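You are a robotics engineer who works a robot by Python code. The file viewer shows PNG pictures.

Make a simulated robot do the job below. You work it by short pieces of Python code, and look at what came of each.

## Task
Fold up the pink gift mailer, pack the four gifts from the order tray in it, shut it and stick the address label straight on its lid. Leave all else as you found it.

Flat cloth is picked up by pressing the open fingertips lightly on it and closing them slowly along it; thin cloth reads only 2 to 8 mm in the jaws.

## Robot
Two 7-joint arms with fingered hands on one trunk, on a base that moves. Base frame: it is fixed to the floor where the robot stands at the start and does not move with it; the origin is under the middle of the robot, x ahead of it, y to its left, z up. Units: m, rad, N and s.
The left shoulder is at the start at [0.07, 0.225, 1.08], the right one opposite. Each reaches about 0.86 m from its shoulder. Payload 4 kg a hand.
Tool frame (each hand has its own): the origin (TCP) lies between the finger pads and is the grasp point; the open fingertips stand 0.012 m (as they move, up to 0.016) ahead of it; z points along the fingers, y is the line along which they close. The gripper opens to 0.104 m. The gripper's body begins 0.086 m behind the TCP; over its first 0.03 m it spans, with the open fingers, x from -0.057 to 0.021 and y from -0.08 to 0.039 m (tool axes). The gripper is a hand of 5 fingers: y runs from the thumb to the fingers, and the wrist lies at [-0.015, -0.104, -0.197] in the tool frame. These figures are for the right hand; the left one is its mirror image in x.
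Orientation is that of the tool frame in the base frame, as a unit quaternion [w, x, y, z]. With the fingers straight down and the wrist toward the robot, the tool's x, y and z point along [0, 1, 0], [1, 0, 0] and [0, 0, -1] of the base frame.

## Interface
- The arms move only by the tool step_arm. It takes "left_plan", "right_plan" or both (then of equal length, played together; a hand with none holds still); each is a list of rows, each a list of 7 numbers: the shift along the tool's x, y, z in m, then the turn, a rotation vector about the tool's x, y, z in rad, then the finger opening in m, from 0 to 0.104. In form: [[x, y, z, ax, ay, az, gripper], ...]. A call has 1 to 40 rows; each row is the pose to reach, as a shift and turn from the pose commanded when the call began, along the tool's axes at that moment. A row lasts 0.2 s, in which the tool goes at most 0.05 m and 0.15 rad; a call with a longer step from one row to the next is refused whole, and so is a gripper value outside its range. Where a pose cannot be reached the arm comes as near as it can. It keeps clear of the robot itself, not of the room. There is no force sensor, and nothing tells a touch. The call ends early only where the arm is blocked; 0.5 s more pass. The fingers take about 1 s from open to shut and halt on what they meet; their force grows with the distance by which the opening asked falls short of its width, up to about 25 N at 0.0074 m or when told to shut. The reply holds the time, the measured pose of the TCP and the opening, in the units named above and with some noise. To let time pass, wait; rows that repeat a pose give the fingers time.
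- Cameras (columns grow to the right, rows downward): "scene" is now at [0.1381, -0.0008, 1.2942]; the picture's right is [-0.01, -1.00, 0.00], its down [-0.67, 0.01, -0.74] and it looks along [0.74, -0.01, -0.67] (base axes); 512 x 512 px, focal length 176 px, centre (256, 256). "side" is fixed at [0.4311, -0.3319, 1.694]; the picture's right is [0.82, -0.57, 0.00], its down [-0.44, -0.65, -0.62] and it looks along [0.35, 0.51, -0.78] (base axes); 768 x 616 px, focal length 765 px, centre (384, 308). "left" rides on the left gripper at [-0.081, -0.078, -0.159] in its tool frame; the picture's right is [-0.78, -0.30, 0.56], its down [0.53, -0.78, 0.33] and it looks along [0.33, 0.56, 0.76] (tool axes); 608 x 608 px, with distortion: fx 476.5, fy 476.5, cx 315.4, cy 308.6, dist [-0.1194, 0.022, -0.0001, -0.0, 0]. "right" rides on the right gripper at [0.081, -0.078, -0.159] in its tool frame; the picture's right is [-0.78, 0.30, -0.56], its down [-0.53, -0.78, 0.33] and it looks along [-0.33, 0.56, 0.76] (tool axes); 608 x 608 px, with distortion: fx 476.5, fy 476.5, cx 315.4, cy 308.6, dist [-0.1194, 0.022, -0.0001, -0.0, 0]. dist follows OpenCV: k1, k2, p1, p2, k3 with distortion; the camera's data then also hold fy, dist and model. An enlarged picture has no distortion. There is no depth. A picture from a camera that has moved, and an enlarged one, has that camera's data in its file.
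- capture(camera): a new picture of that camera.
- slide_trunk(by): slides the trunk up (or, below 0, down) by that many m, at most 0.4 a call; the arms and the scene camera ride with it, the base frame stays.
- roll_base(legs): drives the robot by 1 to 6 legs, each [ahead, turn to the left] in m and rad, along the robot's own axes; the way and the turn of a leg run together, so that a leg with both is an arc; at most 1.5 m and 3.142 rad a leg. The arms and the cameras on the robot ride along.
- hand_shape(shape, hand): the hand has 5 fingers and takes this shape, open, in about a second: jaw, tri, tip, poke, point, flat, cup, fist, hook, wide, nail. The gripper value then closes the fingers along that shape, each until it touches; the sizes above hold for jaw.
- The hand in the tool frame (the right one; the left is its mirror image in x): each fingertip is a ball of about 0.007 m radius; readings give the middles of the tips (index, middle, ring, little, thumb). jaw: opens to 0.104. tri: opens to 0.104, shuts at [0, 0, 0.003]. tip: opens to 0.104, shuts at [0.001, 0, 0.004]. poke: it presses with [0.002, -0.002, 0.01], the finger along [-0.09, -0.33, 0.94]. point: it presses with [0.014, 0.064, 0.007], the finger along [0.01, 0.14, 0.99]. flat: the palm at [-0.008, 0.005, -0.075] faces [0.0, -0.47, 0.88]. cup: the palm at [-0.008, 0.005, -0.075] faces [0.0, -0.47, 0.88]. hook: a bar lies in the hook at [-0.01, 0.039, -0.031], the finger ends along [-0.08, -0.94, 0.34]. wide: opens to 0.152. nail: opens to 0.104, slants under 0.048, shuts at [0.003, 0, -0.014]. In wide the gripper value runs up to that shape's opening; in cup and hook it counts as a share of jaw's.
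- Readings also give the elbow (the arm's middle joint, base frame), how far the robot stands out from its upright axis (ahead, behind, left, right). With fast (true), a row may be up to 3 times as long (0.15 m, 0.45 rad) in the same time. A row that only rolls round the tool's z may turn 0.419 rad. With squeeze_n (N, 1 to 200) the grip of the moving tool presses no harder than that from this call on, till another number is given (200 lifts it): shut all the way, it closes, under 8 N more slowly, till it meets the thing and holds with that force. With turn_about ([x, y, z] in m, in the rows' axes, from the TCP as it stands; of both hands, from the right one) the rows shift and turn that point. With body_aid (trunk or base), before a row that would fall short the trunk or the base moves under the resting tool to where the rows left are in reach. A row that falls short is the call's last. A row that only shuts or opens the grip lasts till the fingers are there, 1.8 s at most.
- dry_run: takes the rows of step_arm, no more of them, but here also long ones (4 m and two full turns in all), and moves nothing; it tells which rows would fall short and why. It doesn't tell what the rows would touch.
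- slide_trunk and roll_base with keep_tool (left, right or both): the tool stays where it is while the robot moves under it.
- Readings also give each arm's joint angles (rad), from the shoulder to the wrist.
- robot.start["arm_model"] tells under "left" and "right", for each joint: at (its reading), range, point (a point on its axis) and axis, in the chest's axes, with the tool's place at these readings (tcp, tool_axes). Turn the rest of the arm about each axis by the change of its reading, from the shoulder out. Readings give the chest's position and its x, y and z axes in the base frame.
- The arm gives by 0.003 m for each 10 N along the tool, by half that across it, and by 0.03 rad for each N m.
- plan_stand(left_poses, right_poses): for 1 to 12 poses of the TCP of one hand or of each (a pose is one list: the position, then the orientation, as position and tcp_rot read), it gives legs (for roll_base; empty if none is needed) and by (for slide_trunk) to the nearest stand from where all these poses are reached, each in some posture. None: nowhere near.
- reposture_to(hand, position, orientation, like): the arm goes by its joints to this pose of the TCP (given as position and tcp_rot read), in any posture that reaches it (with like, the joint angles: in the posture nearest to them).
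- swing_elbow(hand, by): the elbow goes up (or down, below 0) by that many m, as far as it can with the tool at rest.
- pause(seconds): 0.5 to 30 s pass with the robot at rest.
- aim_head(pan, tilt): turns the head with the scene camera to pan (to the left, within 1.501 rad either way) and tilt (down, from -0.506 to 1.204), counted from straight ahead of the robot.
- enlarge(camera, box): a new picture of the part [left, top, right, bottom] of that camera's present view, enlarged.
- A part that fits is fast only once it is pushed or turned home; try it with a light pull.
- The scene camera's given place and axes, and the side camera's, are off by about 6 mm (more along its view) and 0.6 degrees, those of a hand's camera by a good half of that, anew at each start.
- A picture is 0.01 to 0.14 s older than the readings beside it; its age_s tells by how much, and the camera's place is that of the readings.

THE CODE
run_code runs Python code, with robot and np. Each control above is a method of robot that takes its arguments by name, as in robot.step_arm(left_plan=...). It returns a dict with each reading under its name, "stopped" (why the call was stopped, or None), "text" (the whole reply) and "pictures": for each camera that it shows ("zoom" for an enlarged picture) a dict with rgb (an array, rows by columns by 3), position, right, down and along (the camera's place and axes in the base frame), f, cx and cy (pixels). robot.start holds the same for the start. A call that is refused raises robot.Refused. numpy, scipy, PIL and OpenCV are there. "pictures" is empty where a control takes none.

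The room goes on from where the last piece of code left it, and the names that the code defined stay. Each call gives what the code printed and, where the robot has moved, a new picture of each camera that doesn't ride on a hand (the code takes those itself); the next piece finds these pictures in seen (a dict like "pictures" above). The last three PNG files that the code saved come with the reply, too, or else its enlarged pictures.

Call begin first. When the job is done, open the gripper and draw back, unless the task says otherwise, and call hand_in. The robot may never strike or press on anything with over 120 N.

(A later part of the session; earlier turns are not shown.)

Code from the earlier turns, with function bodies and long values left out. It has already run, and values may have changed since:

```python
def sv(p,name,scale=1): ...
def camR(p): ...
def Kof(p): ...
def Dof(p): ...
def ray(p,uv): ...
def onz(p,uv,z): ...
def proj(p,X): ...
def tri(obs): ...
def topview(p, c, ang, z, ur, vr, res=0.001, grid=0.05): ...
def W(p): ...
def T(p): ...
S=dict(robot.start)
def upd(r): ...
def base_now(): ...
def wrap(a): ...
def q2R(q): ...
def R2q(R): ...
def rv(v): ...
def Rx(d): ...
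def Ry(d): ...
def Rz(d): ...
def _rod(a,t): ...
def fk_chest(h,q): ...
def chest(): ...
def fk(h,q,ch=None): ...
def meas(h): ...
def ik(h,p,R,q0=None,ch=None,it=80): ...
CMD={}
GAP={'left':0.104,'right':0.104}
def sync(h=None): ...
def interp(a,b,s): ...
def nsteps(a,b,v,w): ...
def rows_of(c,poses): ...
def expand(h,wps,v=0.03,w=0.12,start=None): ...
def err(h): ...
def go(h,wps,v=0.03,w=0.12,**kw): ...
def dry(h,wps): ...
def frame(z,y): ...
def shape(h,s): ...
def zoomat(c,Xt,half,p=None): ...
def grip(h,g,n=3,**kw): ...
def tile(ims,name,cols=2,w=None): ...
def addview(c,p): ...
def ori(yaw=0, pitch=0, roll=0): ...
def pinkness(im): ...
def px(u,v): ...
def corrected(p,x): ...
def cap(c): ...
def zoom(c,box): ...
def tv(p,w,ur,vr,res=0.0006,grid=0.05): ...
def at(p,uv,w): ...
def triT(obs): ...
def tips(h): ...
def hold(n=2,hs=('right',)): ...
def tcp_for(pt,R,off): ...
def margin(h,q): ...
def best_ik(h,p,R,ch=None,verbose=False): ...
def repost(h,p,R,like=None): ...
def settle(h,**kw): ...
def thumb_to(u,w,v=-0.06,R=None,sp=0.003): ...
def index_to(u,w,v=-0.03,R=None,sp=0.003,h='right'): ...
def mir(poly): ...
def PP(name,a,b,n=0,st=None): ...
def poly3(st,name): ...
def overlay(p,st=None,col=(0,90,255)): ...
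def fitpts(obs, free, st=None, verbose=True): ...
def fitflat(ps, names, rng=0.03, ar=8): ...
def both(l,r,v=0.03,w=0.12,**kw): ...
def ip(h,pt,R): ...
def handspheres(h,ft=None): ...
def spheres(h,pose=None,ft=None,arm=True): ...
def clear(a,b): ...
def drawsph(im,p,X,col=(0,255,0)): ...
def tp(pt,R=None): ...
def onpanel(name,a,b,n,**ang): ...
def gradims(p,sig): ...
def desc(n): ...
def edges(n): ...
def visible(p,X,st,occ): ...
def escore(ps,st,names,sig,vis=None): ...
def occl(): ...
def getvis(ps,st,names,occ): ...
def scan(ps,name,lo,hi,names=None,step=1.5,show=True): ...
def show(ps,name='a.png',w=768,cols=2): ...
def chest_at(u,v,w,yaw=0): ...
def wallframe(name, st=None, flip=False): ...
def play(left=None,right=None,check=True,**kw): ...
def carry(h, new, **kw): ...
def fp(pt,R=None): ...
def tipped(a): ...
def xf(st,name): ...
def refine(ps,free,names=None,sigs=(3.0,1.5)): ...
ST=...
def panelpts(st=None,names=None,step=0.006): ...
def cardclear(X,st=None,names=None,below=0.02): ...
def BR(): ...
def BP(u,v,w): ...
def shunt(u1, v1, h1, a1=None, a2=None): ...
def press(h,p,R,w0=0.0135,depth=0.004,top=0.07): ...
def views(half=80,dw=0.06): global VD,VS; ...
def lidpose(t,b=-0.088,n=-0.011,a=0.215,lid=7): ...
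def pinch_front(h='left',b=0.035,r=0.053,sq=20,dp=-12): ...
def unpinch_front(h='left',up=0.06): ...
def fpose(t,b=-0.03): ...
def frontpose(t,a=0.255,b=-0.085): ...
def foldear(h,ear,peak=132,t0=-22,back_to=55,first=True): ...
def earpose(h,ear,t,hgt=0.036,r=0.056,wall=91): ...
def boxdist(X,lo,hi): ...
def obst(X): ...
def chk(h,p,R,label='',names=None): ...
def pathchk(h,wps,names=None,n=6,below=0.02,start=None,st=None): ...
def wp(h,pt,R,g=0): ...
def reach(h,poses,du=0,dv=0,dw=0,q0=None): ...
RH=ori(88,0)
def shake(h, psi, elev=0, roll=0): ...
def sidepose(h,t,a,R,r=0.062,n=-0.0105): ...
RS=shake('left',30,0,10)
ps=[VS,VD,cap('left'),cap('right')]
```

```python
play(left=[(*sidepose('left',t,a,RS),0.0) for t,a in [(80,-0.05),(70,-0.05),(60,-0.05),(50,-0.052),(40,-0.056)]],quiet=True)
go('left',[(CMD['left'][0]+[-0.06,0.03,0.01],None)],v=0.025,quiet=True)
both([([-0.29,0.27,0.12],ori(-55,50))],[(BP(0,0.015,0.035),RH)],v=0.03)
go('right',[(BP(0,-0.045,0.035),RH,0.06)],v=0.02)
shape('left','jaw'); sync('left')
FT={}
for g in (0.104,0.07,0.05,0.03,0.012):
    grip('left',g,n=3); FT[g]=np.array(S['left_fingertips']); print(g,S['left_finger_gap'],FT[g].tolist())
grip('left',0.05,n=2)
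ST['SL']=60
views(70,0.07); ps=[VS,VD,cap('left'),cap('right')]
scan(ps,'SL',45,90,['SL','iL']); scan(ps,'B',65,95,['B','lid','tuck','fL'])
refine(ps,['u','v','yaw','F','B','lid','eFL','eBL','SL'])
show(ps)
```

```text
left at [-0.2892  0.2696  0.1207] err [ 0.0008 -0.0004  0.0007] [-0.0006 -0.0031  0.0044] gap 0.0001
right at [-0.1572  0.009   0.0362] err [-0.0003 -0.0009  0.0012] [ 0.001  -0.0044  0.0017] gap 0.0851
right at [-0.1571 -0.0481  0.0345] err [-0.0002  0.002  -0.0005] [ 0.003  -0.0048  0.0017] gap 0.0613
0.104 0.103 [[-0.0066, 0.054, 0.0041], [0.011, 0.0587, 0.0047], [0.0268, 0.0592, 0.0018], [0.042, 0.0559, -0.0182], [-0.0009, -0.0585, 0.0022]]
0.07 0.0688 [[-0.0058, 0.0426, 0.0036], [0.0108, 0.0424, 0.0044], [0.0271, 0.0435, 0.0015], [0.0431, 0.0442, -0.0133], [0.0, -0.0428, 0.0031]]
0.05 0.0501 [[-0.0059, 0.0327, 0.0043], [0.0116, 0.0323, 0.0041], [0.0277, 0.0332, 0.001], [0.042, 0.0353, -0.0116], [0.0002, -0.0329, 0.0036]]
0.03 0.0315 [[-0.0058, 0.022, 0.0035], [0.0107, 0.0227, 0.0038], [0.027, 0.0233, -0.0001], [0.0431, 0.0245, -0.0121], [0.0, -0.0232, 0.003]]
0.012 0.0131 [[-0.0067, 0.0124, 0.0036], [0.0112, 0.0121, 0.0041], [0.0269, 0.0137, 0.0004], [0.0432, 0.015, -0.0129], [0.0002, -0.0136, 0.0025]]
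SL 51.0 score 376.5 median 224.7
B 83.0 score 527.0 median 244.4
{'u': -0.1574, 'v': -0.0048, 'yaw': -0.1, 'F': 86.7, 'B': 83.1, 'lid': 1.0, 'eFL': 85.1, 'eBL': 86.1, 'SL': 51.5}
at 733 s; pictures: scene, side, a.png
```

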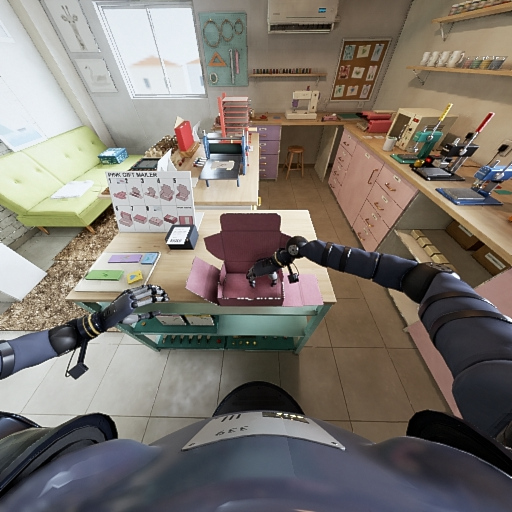

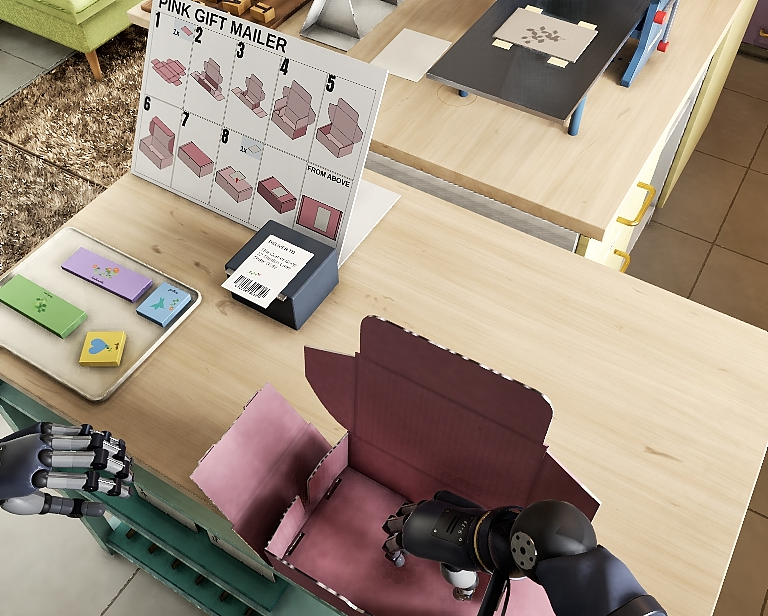

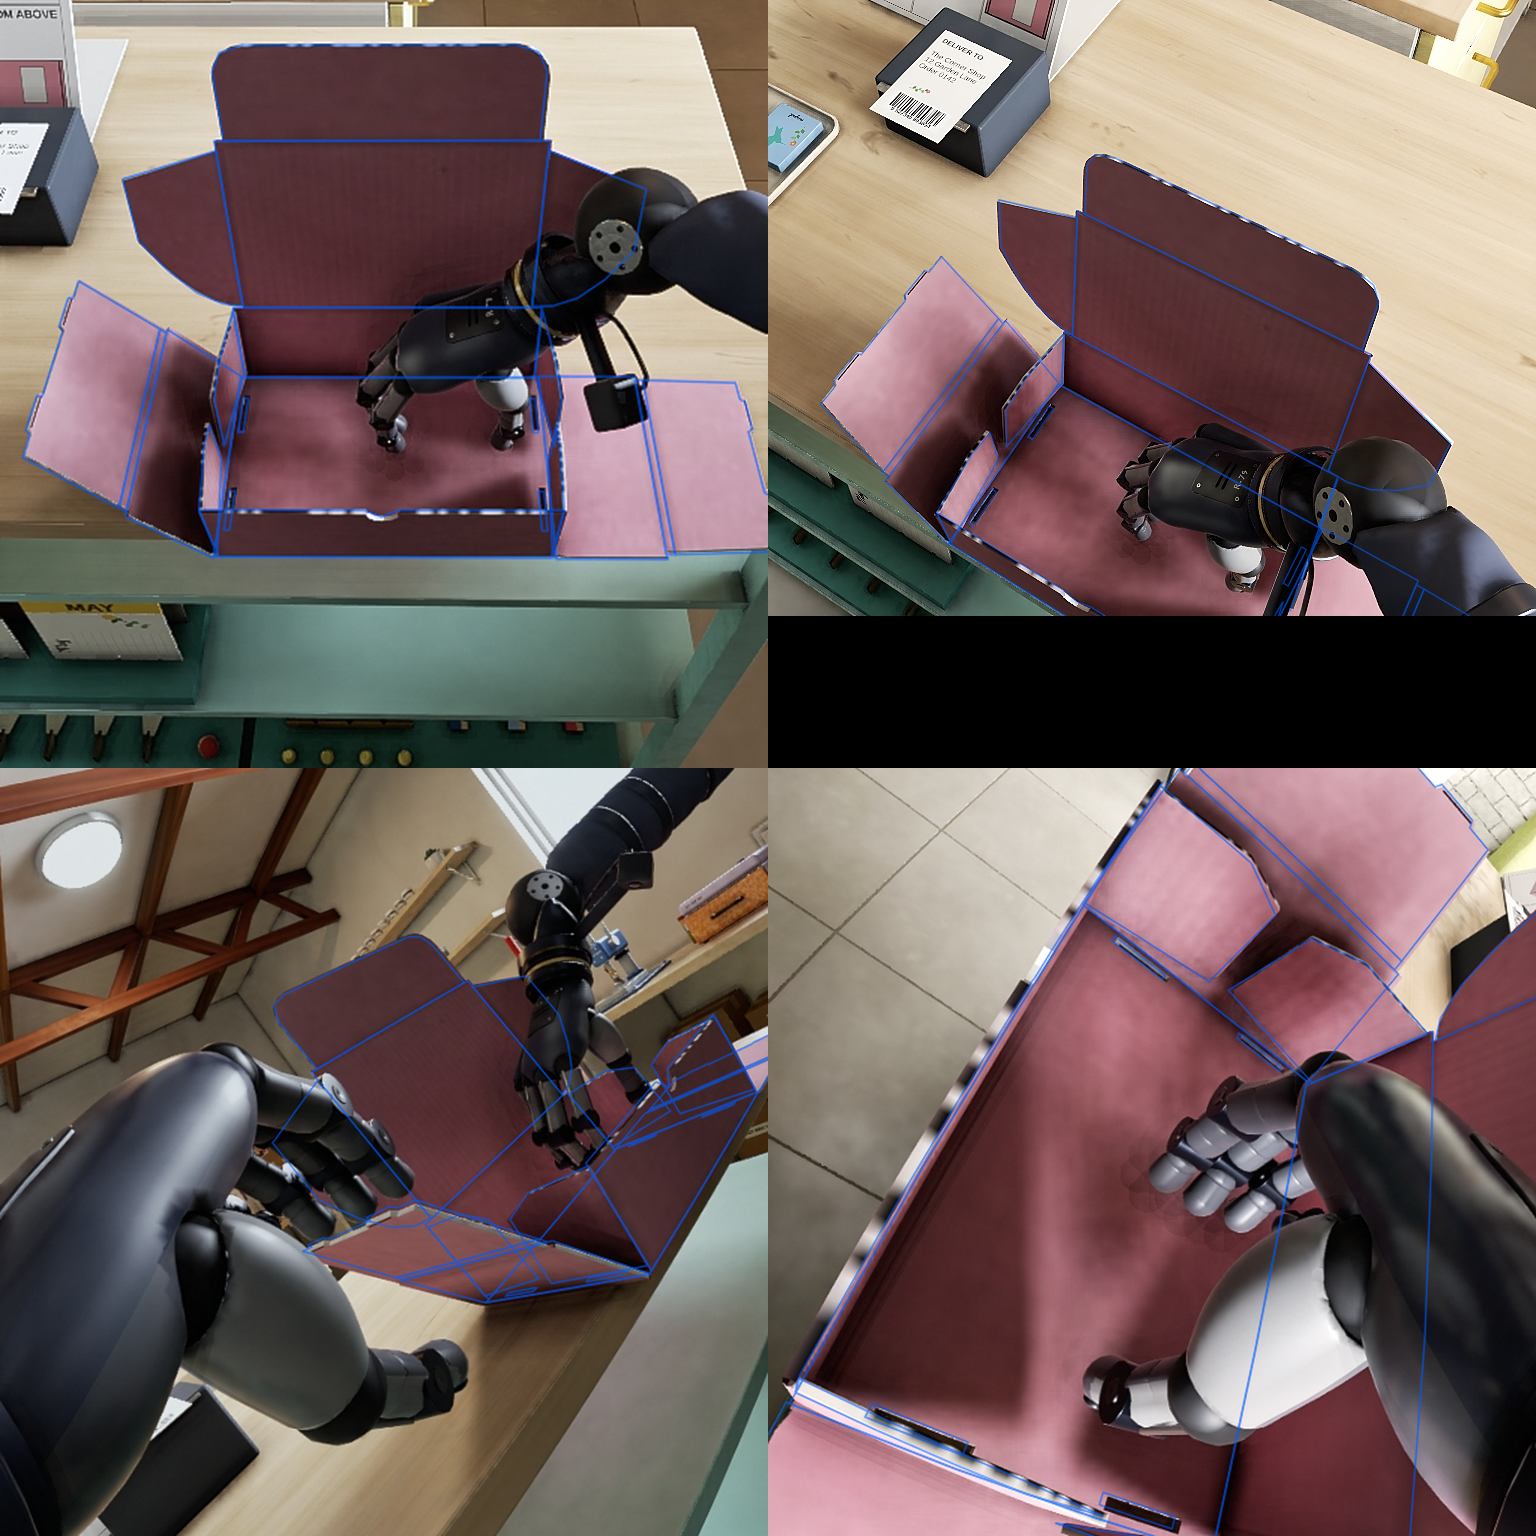

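```python
def jawft(h,g):
    ft=np.array([[0.006,0.0075,0.004],[-0.011,0.0073,0.004],[-0.027,0.0083,0.0008],[-0.0425,0.010,-0.012],[0,-0.0078,0.003]]); ft[:4,1]+=g/2; ft[4,1]-=g/2
    if h=='left': ft[:,0]*=-1
    return ft
def sidenames(h): return ('SL','rL','iL') if h=='left' else ('SR','rR','iR')
def rollstate(h,sl,phi):
    s=dict(ST); a,b,c=sidenames(h); s.update({a:sl,b:phi/2,c:phi/2}); return s
def rollpose(h,sl,phi,r,pit,yaw,g,n=-0.0105,a=0.0):
    sg=1 if h=='left' else -1
    pt=PP(sidenames(h)[2],a,sg*(0.2+r),n,st=rollstate(h,sl,phi)); R=BR()@ori(-sg*yaw,pit)
    return (tcp_for(pt,R,jawft(h,g)[1]),R,g)
RT_=[(42,0,0.05,58,78,0.02),(52,0,0.05,57,78,0.02),(65,0,0.052,55,80,0.025),(78,0,0.055,52,82,0.03),(90,0,0.056,48,84,0.035),(90,20,0.056,42,86,0.04),(90,45,0.056,33,88,0.05),(90,70,0.056,22,90,0.06),(90,90,0.055,14,90,0.07),(90,110,0.054,7,90,0.072),(90,125,0.053,3,90,0.064),(90,140,0.052,0,90,0.05),(90,155,0.051,0,90,0.034),(90,168,0.05,0,90,0.022),(90,180,0.05,0,90,0.01)]
XH=spheres('right',(BP(0,-0.045,0.014),RH),ft=jawft('right',0.06))
for x in RT_:
    P=rollpose('left',*x); s=rollstate('left',max(x[0],51.5),x[1])
    X=spheres('left',P,ft=jawft('left',x[5]))
    print(x[:2],np.round(P[0],3),{k:v for k,v in obst(X).items() if v<0.04},cardclear(X,s,below=0.012),'hold',clear(X,XH),cardclear(XH,s,['iL']))
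for du in (0,0.05,0.1): print(du,reach('left',[rollpose('left',*x) for x in RT_[::2]],du))
```

```text
(42, 0) [-0.17   0.228  0.071] {'tray': 0.026} {} hold 0.204316798768186 {}
(52, 0) [-0.17   0.213  0.089] {} {'iL': (-0.008, 23)} hold 0.19214357278257788 {}
(65, 0) [-0.17   0.192  0.107] {} {'iL': (-0.003, 23)} hold 0.1760012643926661 {}
(78, 0) [-0.17   0.167  0.12 ] {} {'iL': (-0.001, 10)} hold 0.15757279886184053 {}
(90, 0) [-0.17   0.142  0.126] {} {'iL': (-0.001, 10)} hold 0.13480974631341053 {}
(90, 20) [-0.17   0.125  0.126] {} {'iL': (0.0, 10)} hold 0.11558018382285036 {}
(90, 45) [-0.169  0.108  0.118] {} {'iL': (0.001, 10)} hold 0.08975591430038597 {}
(90, 70) [-0.168  0.097  0.103] {} {'SL': (0.009, 75), 'rL': (0.009, 75), 'iL': (0.001, 26)} hold 0.06634164493074775 {}
(90, 90) [-0.168  0.096  0.088] {} {'iL': (0.001, 26)} hold 0.05222673242740604 {}
(90, 110) [-0.168  0.097  0.073] {} {'iL': (0.001, 26)} hold 0.043656228186531705 {}
(90, 125) [-0.168  0.098  0.062] {} {'eFL': (0.011, 75), 'iL': (0.001, 26)} hold 0.04285213538247348 {}
(90, 140) [-0.168  0.098  0.052] {} {'eFL': (0.005, 75), 'SL': (0.008, 75), 'iL': (0.001, 26)} hold 0.04250231651252756 {}
(90, 155) [-0.168  0.101  0.043] {'table': 0.032} {'eFL': (-0.0, 75), 'SL': (0.002, 75), 'iL': (0.001, 26)} hold 0.04770077973006624 {}
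(90, 168) [-0.168  0.105  0.037] {'table': 0.026} {'eFL': (-0.002, 75), 'eBL': (0.011, 75), 'SL': (0.001, 75), 'rL': (0.01, 52), 'iL': (0.001, 26)} hold 0.05336539818703702 {}
(90, 180) [-0.168  0.109  0.034] {'table': 0.023} {'eFL': (-0.004, 75), 'eBL': (0.01, 54), 'SL': (-0.001, 75), 'rL': (0.002, 52), 'iL': (0.0, 54)} hold 0.06003334146332318 {}
0 [(0.0, 0.56, 6), (0.0, 0.73, 6), (0.0, 0.87, 6), (0.0, 0.98, 6), (0.0, 0.94, 4), (0.0, 0.88, 7), (0.0, 0.86, 7), (0.0, 0.89, 7)]
0.05 [(0.0, 0.64, 6), (0.0, 0.8, 6), (0.0, 0.92, 4), (0.0, 0.8, 4), (0.0, 0.74, 4), (0.0, 0.72, 4), (0.0, 0.74, 7), (0.0, 0.77, 4)]
0.1 [(0.0, 0.69, 6), (0.0, 0.86, 6), (0.0, 0.75, 4), (0.0, 0.62, 4), (0.0, 0.55, 4), (0.0, 0.54, 4), (0.0, 0.56, 4), (0.0, 0.58, 4)]
at 733 s; pictures: none, as the robot has not moved
```

```python
def rollrows(h,tab,dphi=9):
    tab=np.array(tab,float); s=tab[:,0]+tab[:,1]; out=[]
    for x in np.linspace(s[0],s[-1],int(np.ceil((s[-1]-s[0])/dphi))+1)[1:]:
        out.append(rollpose(h,*[float(np.interp(x,s,tab[:,k])) for k in range(6)]))
    return out
P0=rollpose('left',*RT_[0])
wps=[(P0[0]+[-0.07,0.04,0.015],P0[1],0.02),(P0[0]+[0,0.025,0.005],P0[1],0.02),P0]
S_bak=S['left_fingertips']; S['left_fingertips']=jawft('left',0.02).tolist(); pathchk('left',wps); S['left_fingertips']=S_bak
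go('left',wps[:2],v=0.03); settle('left')
go('right',[(BP(0,-0.045,0.017),RH)],v=0.01,quiet=True); go('right',[(BP(0,-0.045,0.0075),RH)],v=0.003)
go('left',wps[2:],v=0.02)
play(left=rollrows('left',RT_[:10]))
ST.update(SL=90,rL=55,iL=55,eFL=90,eBL=90)
views(70,0.07); ps=[VS,VD,cap('left'),cap('right')]
scan(ps,'B',65,95,['B','lid','tuck','fL'])
refine(ps,['u','v','yaw','F','B','lid','SL','rL','iL'])
show(ps)
```

```text
left seg 0 {}
left seg 1 {}
left seg 2 {'tray': (0.026, np.float64(1.0)), 'iL': (0.014, np.float64(1.0), 23)}
left at [-0.1718  0.2521  0.0781] err [-0.0014 -0.0012  0.0016] [-0.0013  0.0013 -0.0086] gap 0.0178
left at [-0.1698  0.2531  0.0768] err [ 0.0006 -0.0002  0.0003] [-0.0023  0.0006 -0.0055] gap 0.0191
right at [-0.1555 -0.0478  0.0139] err [0.002  0.002  0.0064] [ 0.0025 -0.0068 -0.0003] gap 0.0597
left at [-0.1704  0.2292  0.0715] err [0.     0.0009 0.    ] [ 0.0026 -0.0023  0.0032] gap 0.0191
left at [-0.1677  0.0984  0.0714] err [ 0.0006  0.001  -0.0016] [-0.0012 -0.0019  0.0024] gap 0.0743
B 83.0 score 385.2 median 170.4
{'u': -0.1579, 'v': -0.0043, 'yaw': -0.2, 'F': 86.8, 'B': 82.7, 'lid': 1.5, 'SL': 93.2, 'rL': 51.3, 'iL': 51.0}
at 744 s; pictures: scene, side, a.png
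```

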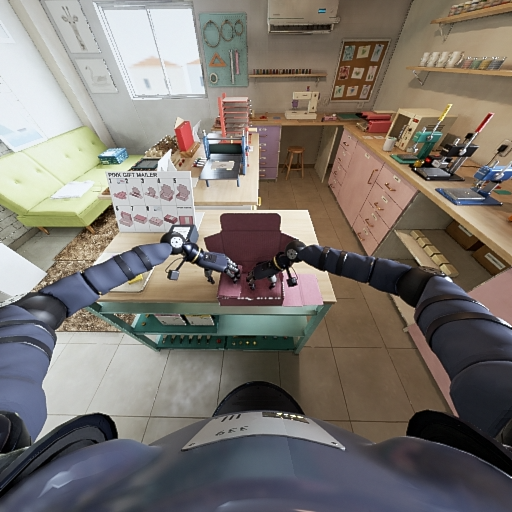

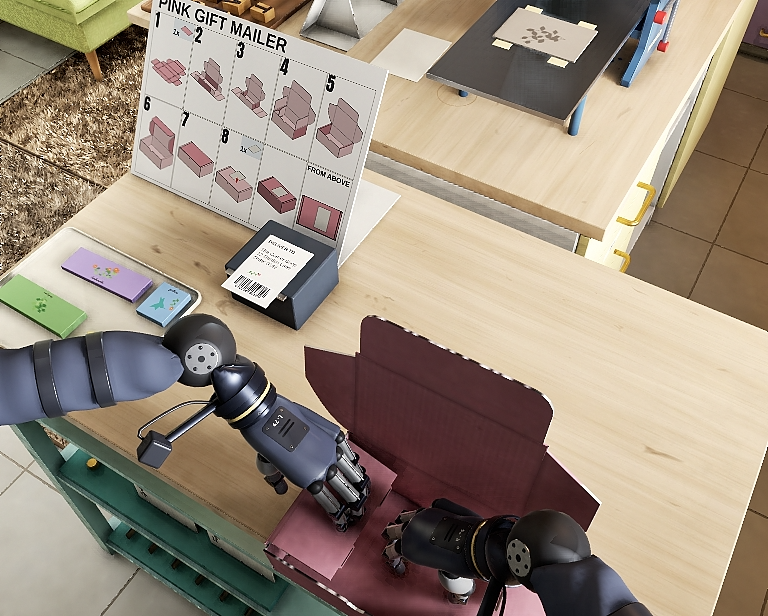

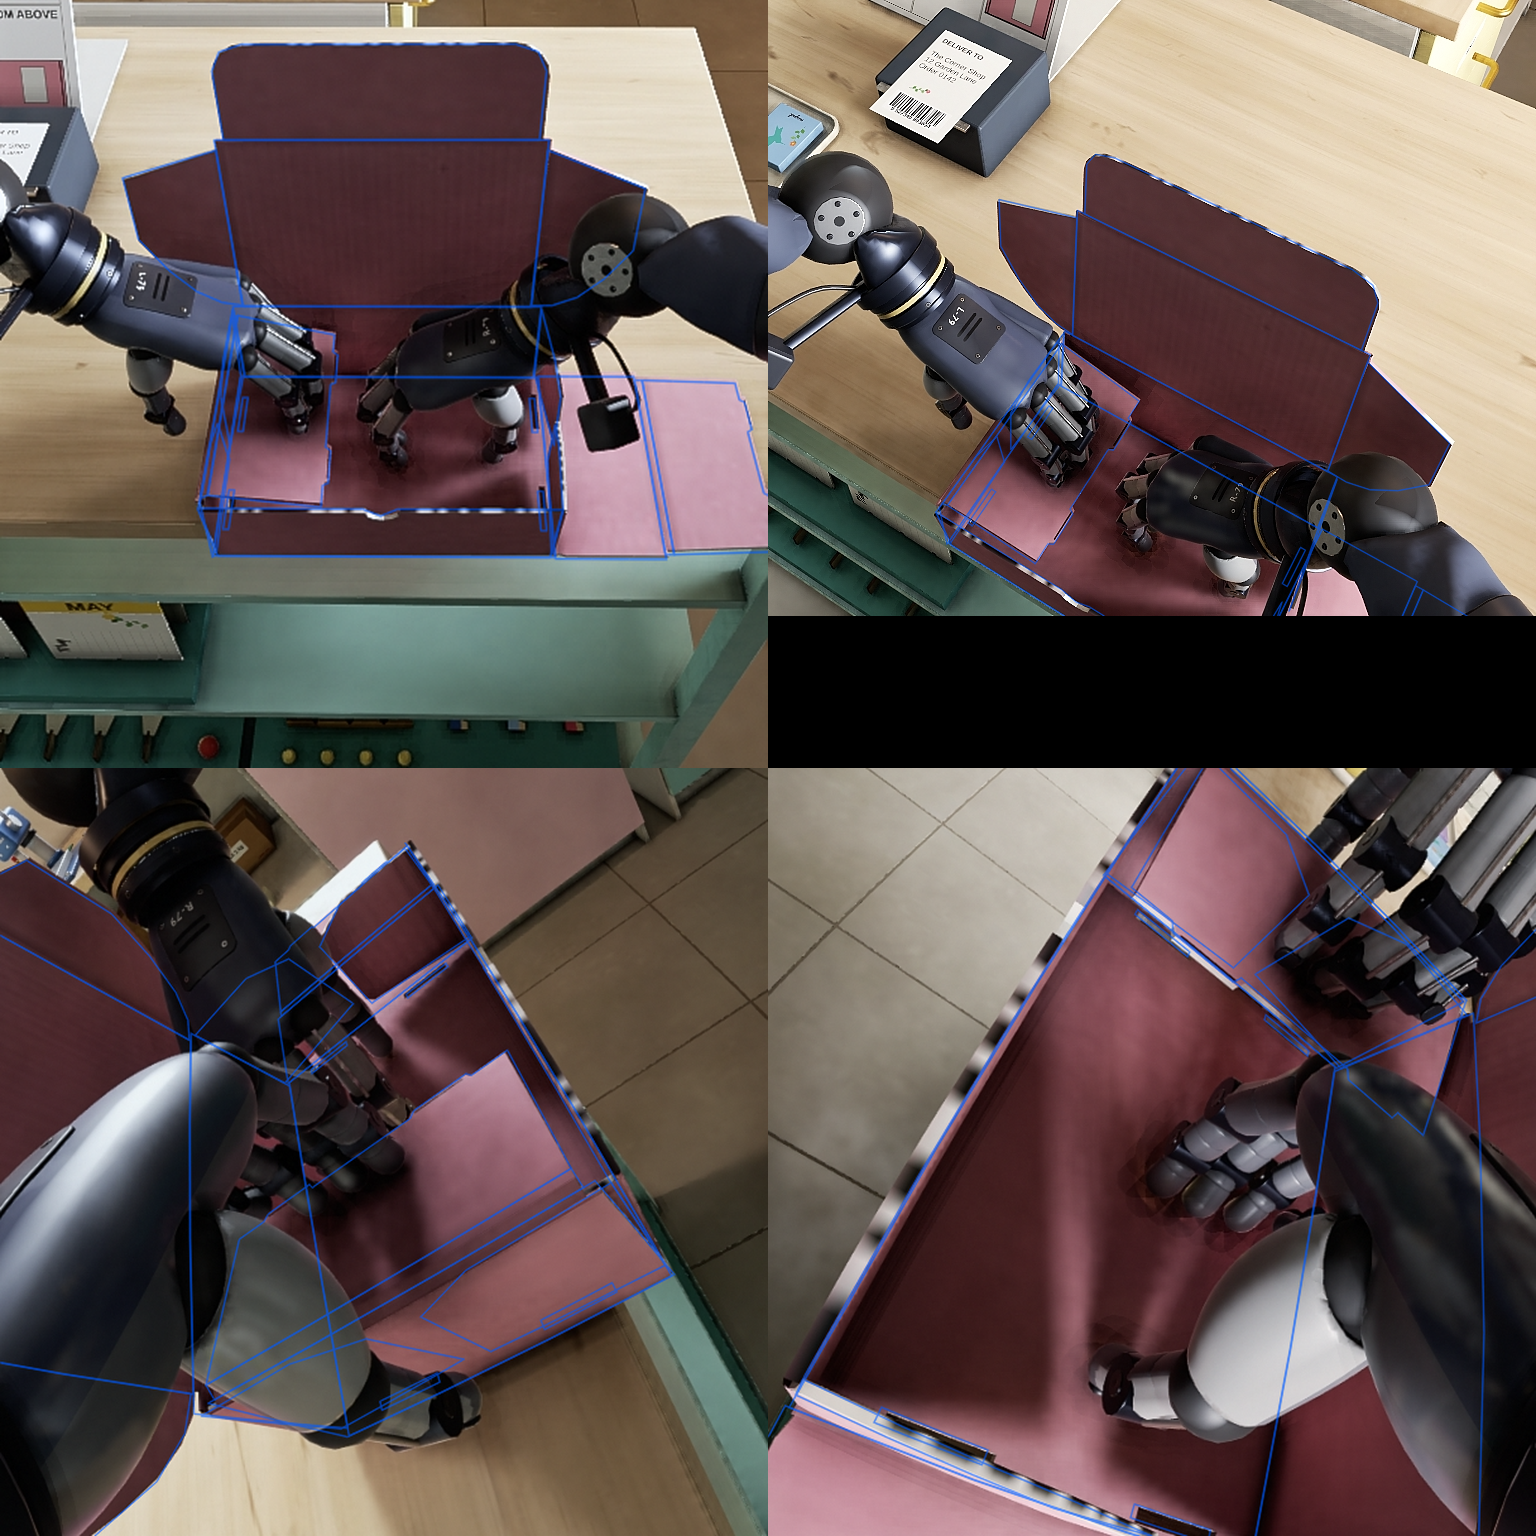

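```python
z=[zoomat('left',BP(-0.07,0.105,0.07),70),zoomat('right',BP(-0.06,0.105,0.05),90),zoomat('side',BP(-0.06,0.10,0.06),45),zoomat('scene',BP(-0.05,0.09,0.06),20),zoomat('left',BP(0.075,0.115,0.075),60),zoomat('right',BP(0.07,0.11,0.075),70)]
tile(z,'a.png',w=600,cols=3)
```

```text
at 744 s; pictures: a.png
```

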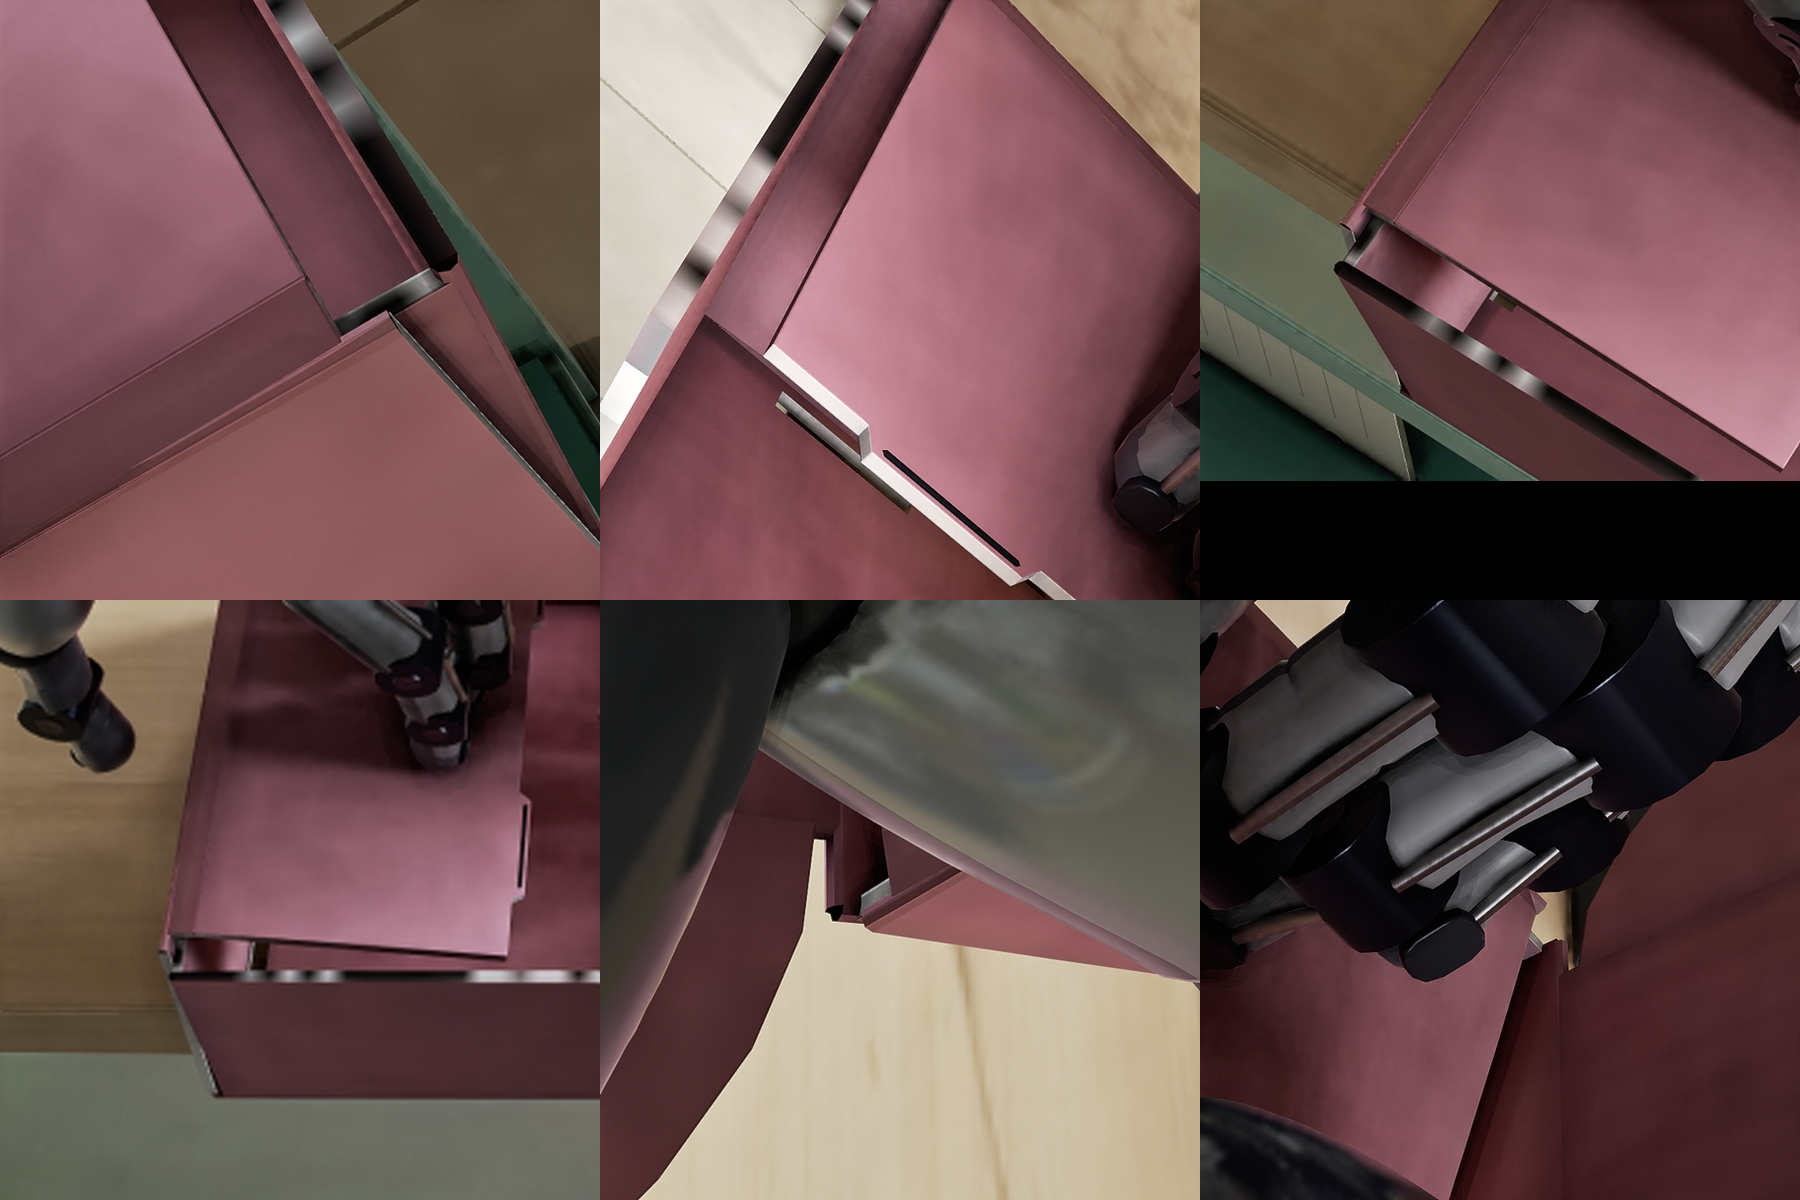

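```python
play(left=rollrows('left',RT_[9:13],dphi=6)); hold(1,('left',))
print(S['left_finger_gap'],tips('left'))
ST.update(SL=90,rL=78,iL=78)
views(60,0.05); ps=[VS,VD,cap('left'),cap('right')]
scan(ps,'B',65,95,['B','lid','tuck','fL'])
refine(ps,['u','v','yaw','F','B','lid','SL','rL','iL'])
show(ps)
```

```text
left at [-0.1689  0.1023  0.0431] err [-0.0004  0.0012  0.0001] [ 0.0007 -0.0063 -0.0046] gap 0.0482
0.0417 [[-0.1754  0.0707  0.0381]
 [-0.1578  0.0695  0.0377]
 [-0.1422  0.0701  0.0421]
 [-0.126   0.0718  0.0543]
 [-0.1692  0.1212  0.0406]]
B 84.5 score 332.5 median 165.7
{'u': -0.1565, 'v': -0.0044, 'yaw': -0.2, 'F': 87.0, 'B': 85.2, 'lid': 0.4, 'SL': 90.8, 'rL': 78.4, 'iL': 78.4}
at 747 s; pictures: scene, side, a.png
```

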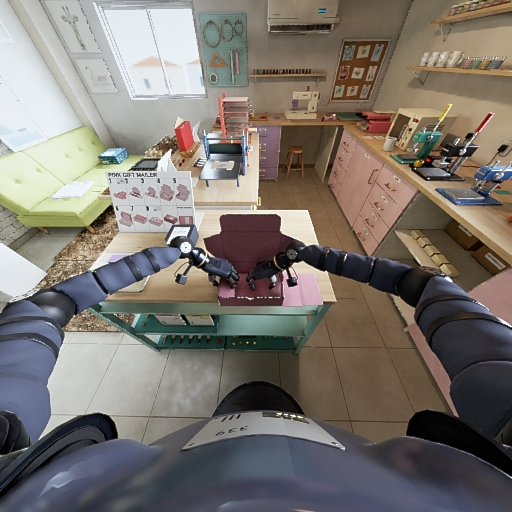

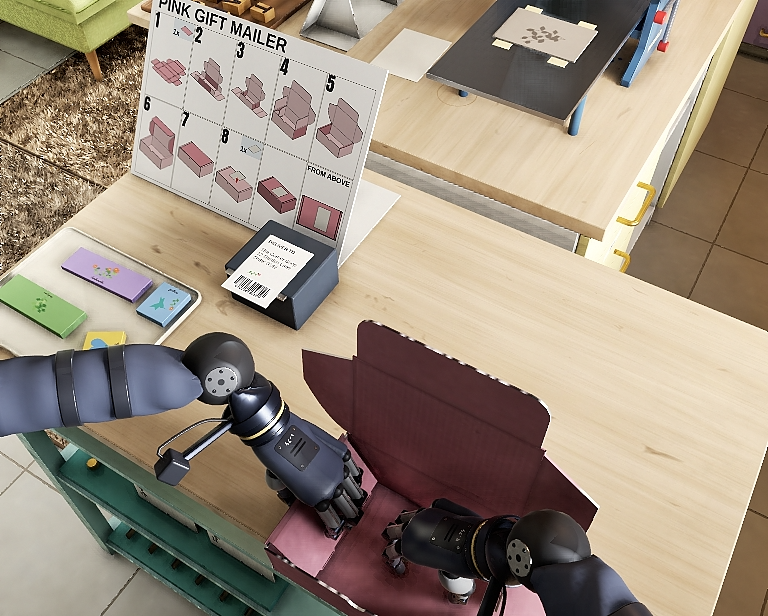

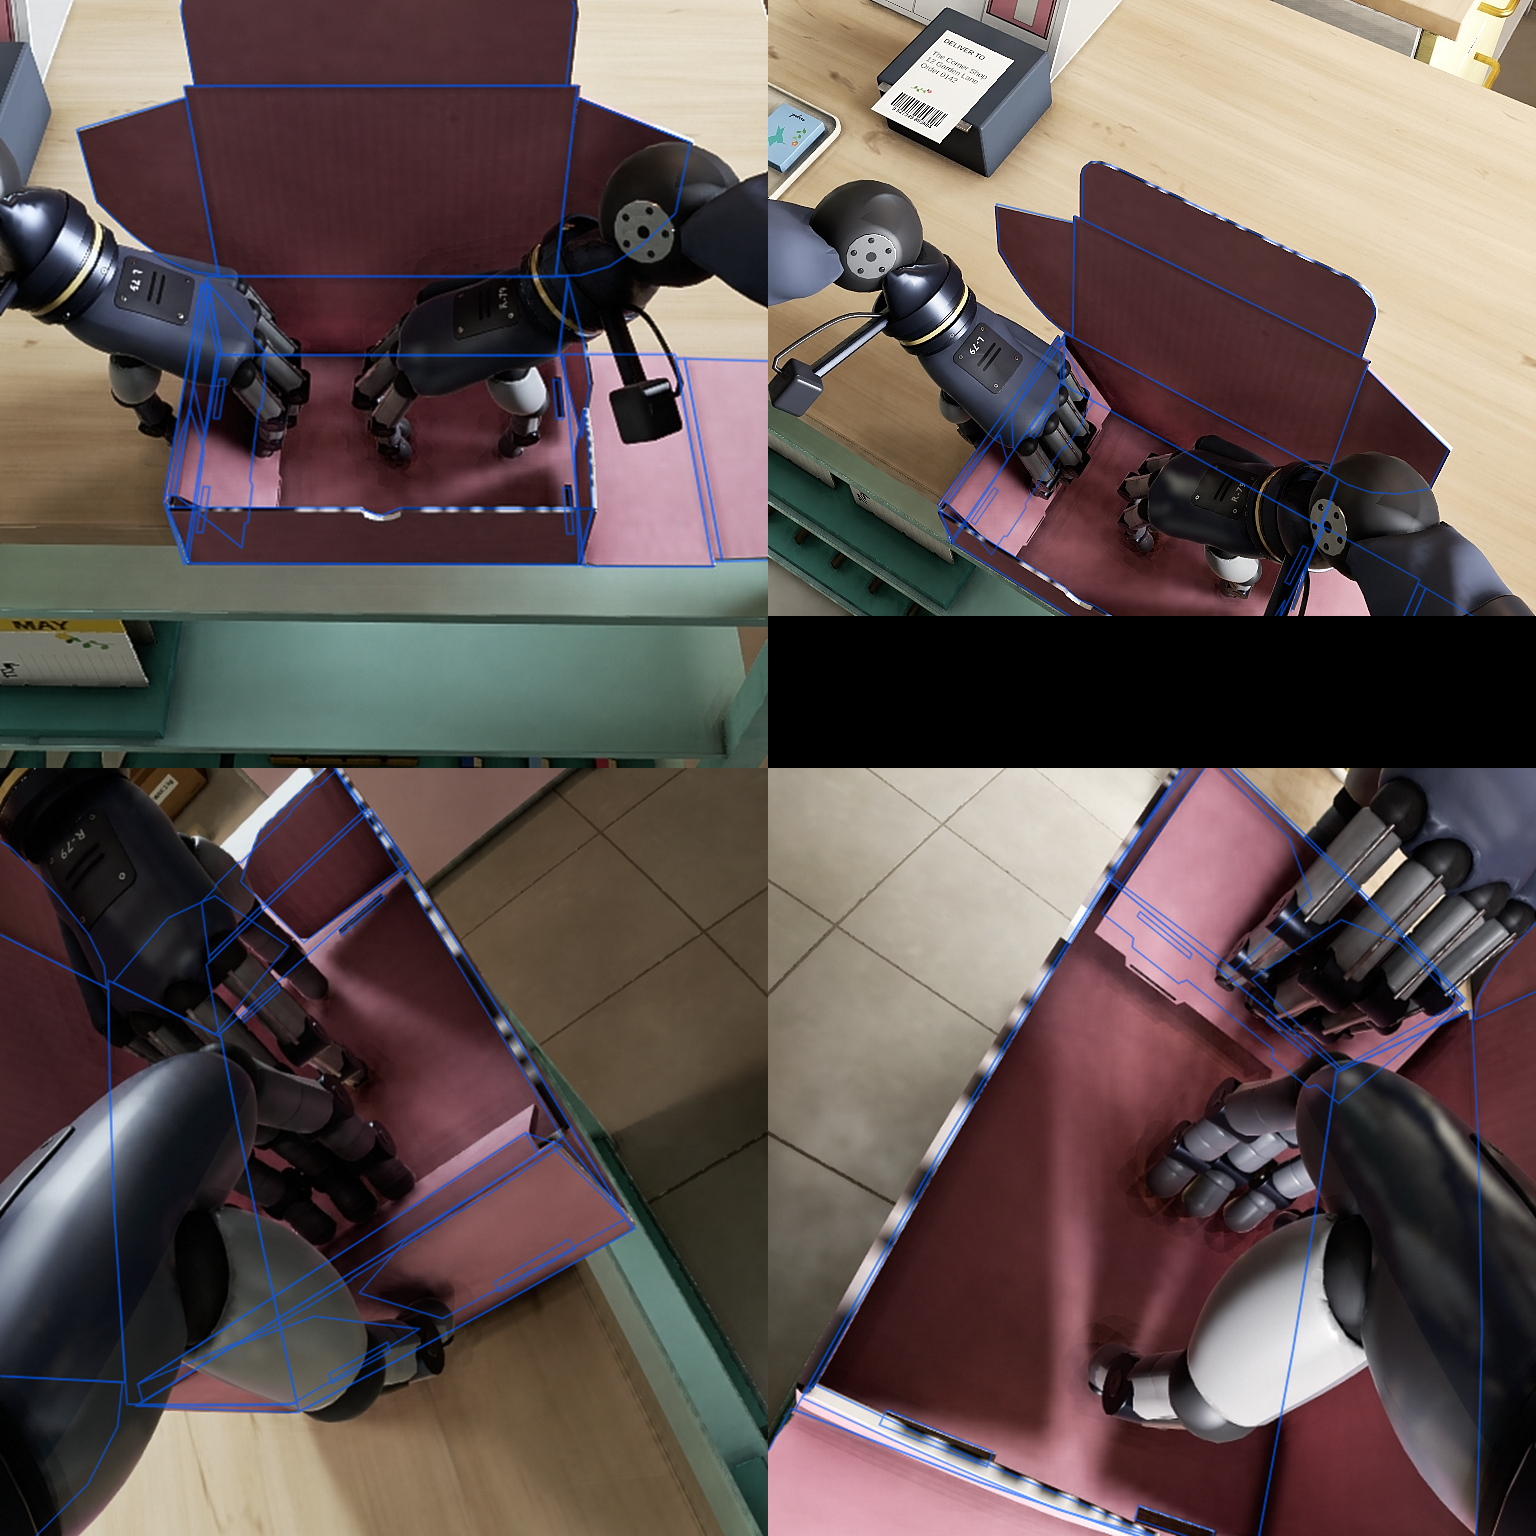

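```python
hold(4,('left',))
print(S['left_finger_gap'],GAP,tips('left'),err('left'))
ST.update(rL=73,iL=73)
views(60,0.05); ps=[VS,VD,cap('left'),cap('right')]
def scanphi(ps,h,lo,hi):
    a,b,c=sidenames(h); occ=occl(); A=np.arange(lo,hi+.01,1.5); sc=[]
    for i,x in enumerate(A):
        s=dict(ST); s[b]=s[c]=x/2
        if i%4==0: vis=getvis(ps,s,[c],occ)
        sc.append(escore(ps,s,[c],2.0,vis))
    x=A[int(np.argmax(sc))]; ST[b]=ST[c]=float(x/2); print('phi',x,round(max(sc),1),round(np.median(sc),1))
scanphi(ps,'left',130,180)
refine(ps,['u','v','yaw','F','B','lid','SL','rL','iL'])
show(ps)
```

```text
0.0339 {'left': 0.034, 'right': 0.06} [[-0.1747  0.0792  0.0369]
 [-0.1582  0.0784  0.0375]
 [-0.1421  0.0771  0.04  ]
 [-0.1259  0.0779  0.0518]
 [-0.1698  0.1203  0.0381]] (array([-0.0002,  0.0032, -0.0026]), array([ 0.0035, -0.0028, -0.0007]))
phi 151.0 110.0 87.0
{'u': -0.1558, 'v': -0.0042, 'yaw': -0.0, 'F': 86.6, 'B': 85.5, 'lid': 0.2, 'SL': 90.7, 'rL': 75.4, 'iL': 75.4}
at 748 s; pictures: scene, side, a.png
```

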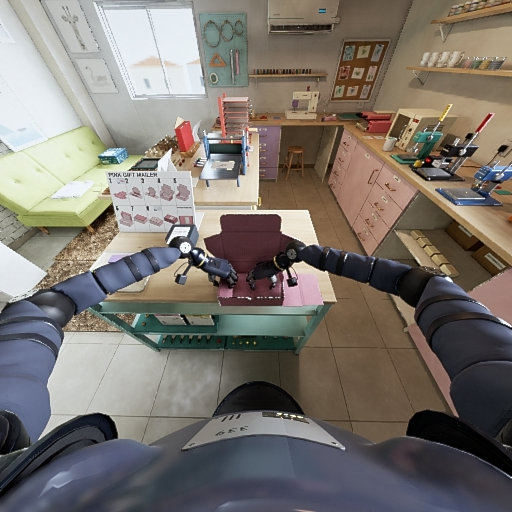

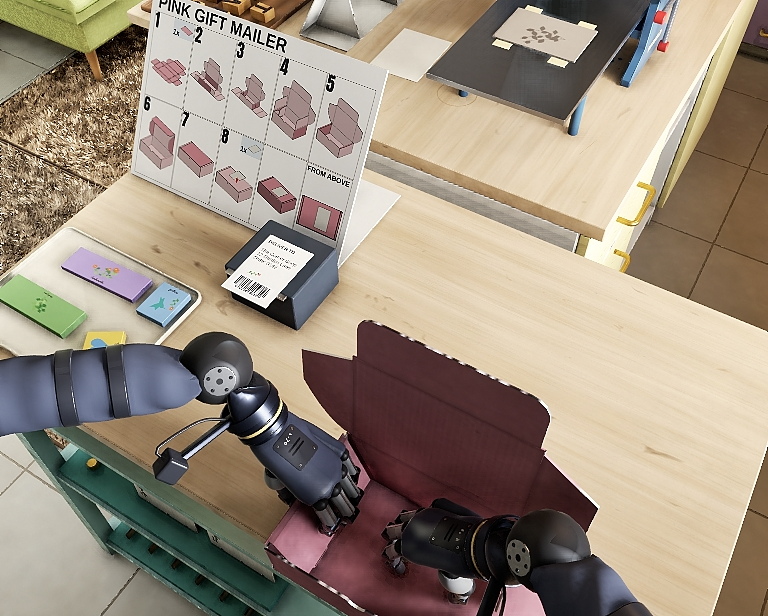

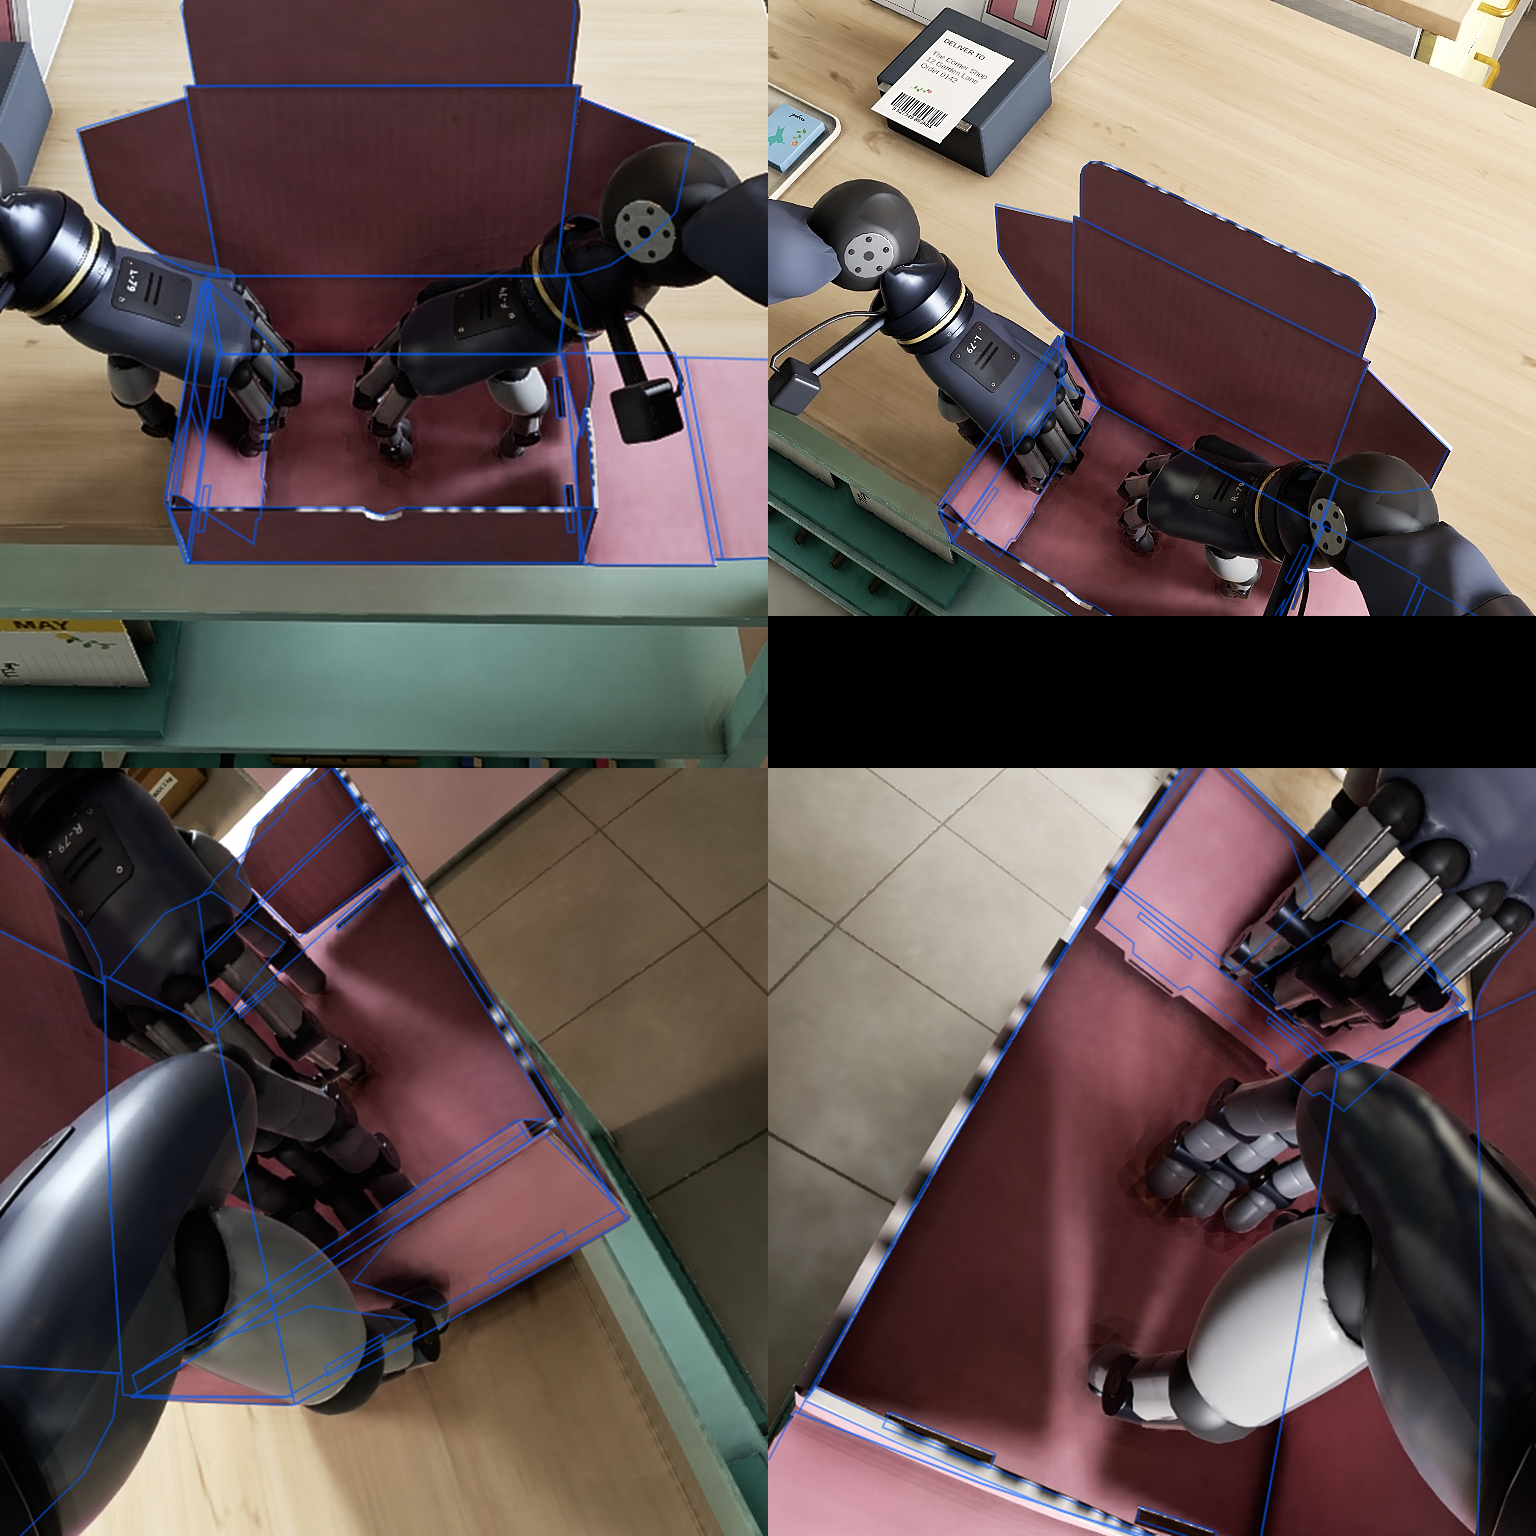

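```python
play(left=rollrows('left',RT_[12:14],dphi=2.5)); hold(4,('left',))
print(S['left_finger_gap'],GAP,tips('left')[[1,4]],err('left'))
z1=zoomat('right',BP(-0.04,0.10,0.01),70)
play(left=rollrows('left',RT_[13:15],dphi=2.0)); hold(5,('left',))
print(S['left_finger_gap'],GAP,tips('left')[[1,4]],err('left'))
ST.update(rL=89,iL=89,eFL=90,eBL=90)
views(60,0.05); ps=[VS,VD,cap('left'),cap('right')]
scanphi(ps,'left',160,182)
refine(ps,['u','v','yaw','F','B','lid','SL'])
show(ps)
tile([z1,zoomat('right',BP(-0.04,0.10,0.01),70),zoomat('side',BP(-0.04,0.10,0.03),50),zoomat('scene',BP(-0.02,0.10,0.03),22)],'b.png',w=600,cols=2)
```

```text
left at [-0.1659  0.1065  0.0399] err [0.0009 0.001  0.0025] [-0.0024 -0.0015 -0.0018] gap 0.0263
0.0263 {'left': 0.022, 'right': 0.06} [[-0.155   0.0847  0.037 ]
 [-0.1663  0.1181  0.0385]] (array([0.0008, 0.0009, 0.0026]), array([-0.0024, -0.0015, -0.0018]))
left at [-0.1666  0.1085  0.0389] err [ 0.0001 -0.0011  0.0054] [-0.0095 -0.0061 -0.0022] gap 0.0262
0.0256 {'left': 0.01, 'right': 0.06} [[-0.1558  0.0862  0.037 ]
 [-0.1663  0.1196  0.0371]] (array([ 0.0002, -0.0009,  0.0054]), array([-0.0095, -0.0061,  0.0002]))
phi 160.0 97.9 72.4
{'u': -0.1561, 'v': -0.0061, 'yaw': -0.3, 'F': 87.1, 'B': 85.2, 'lid': 0.5, 'SL': 90.3}
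at 754 s; pictures: scene, side, a.png, b.png
```

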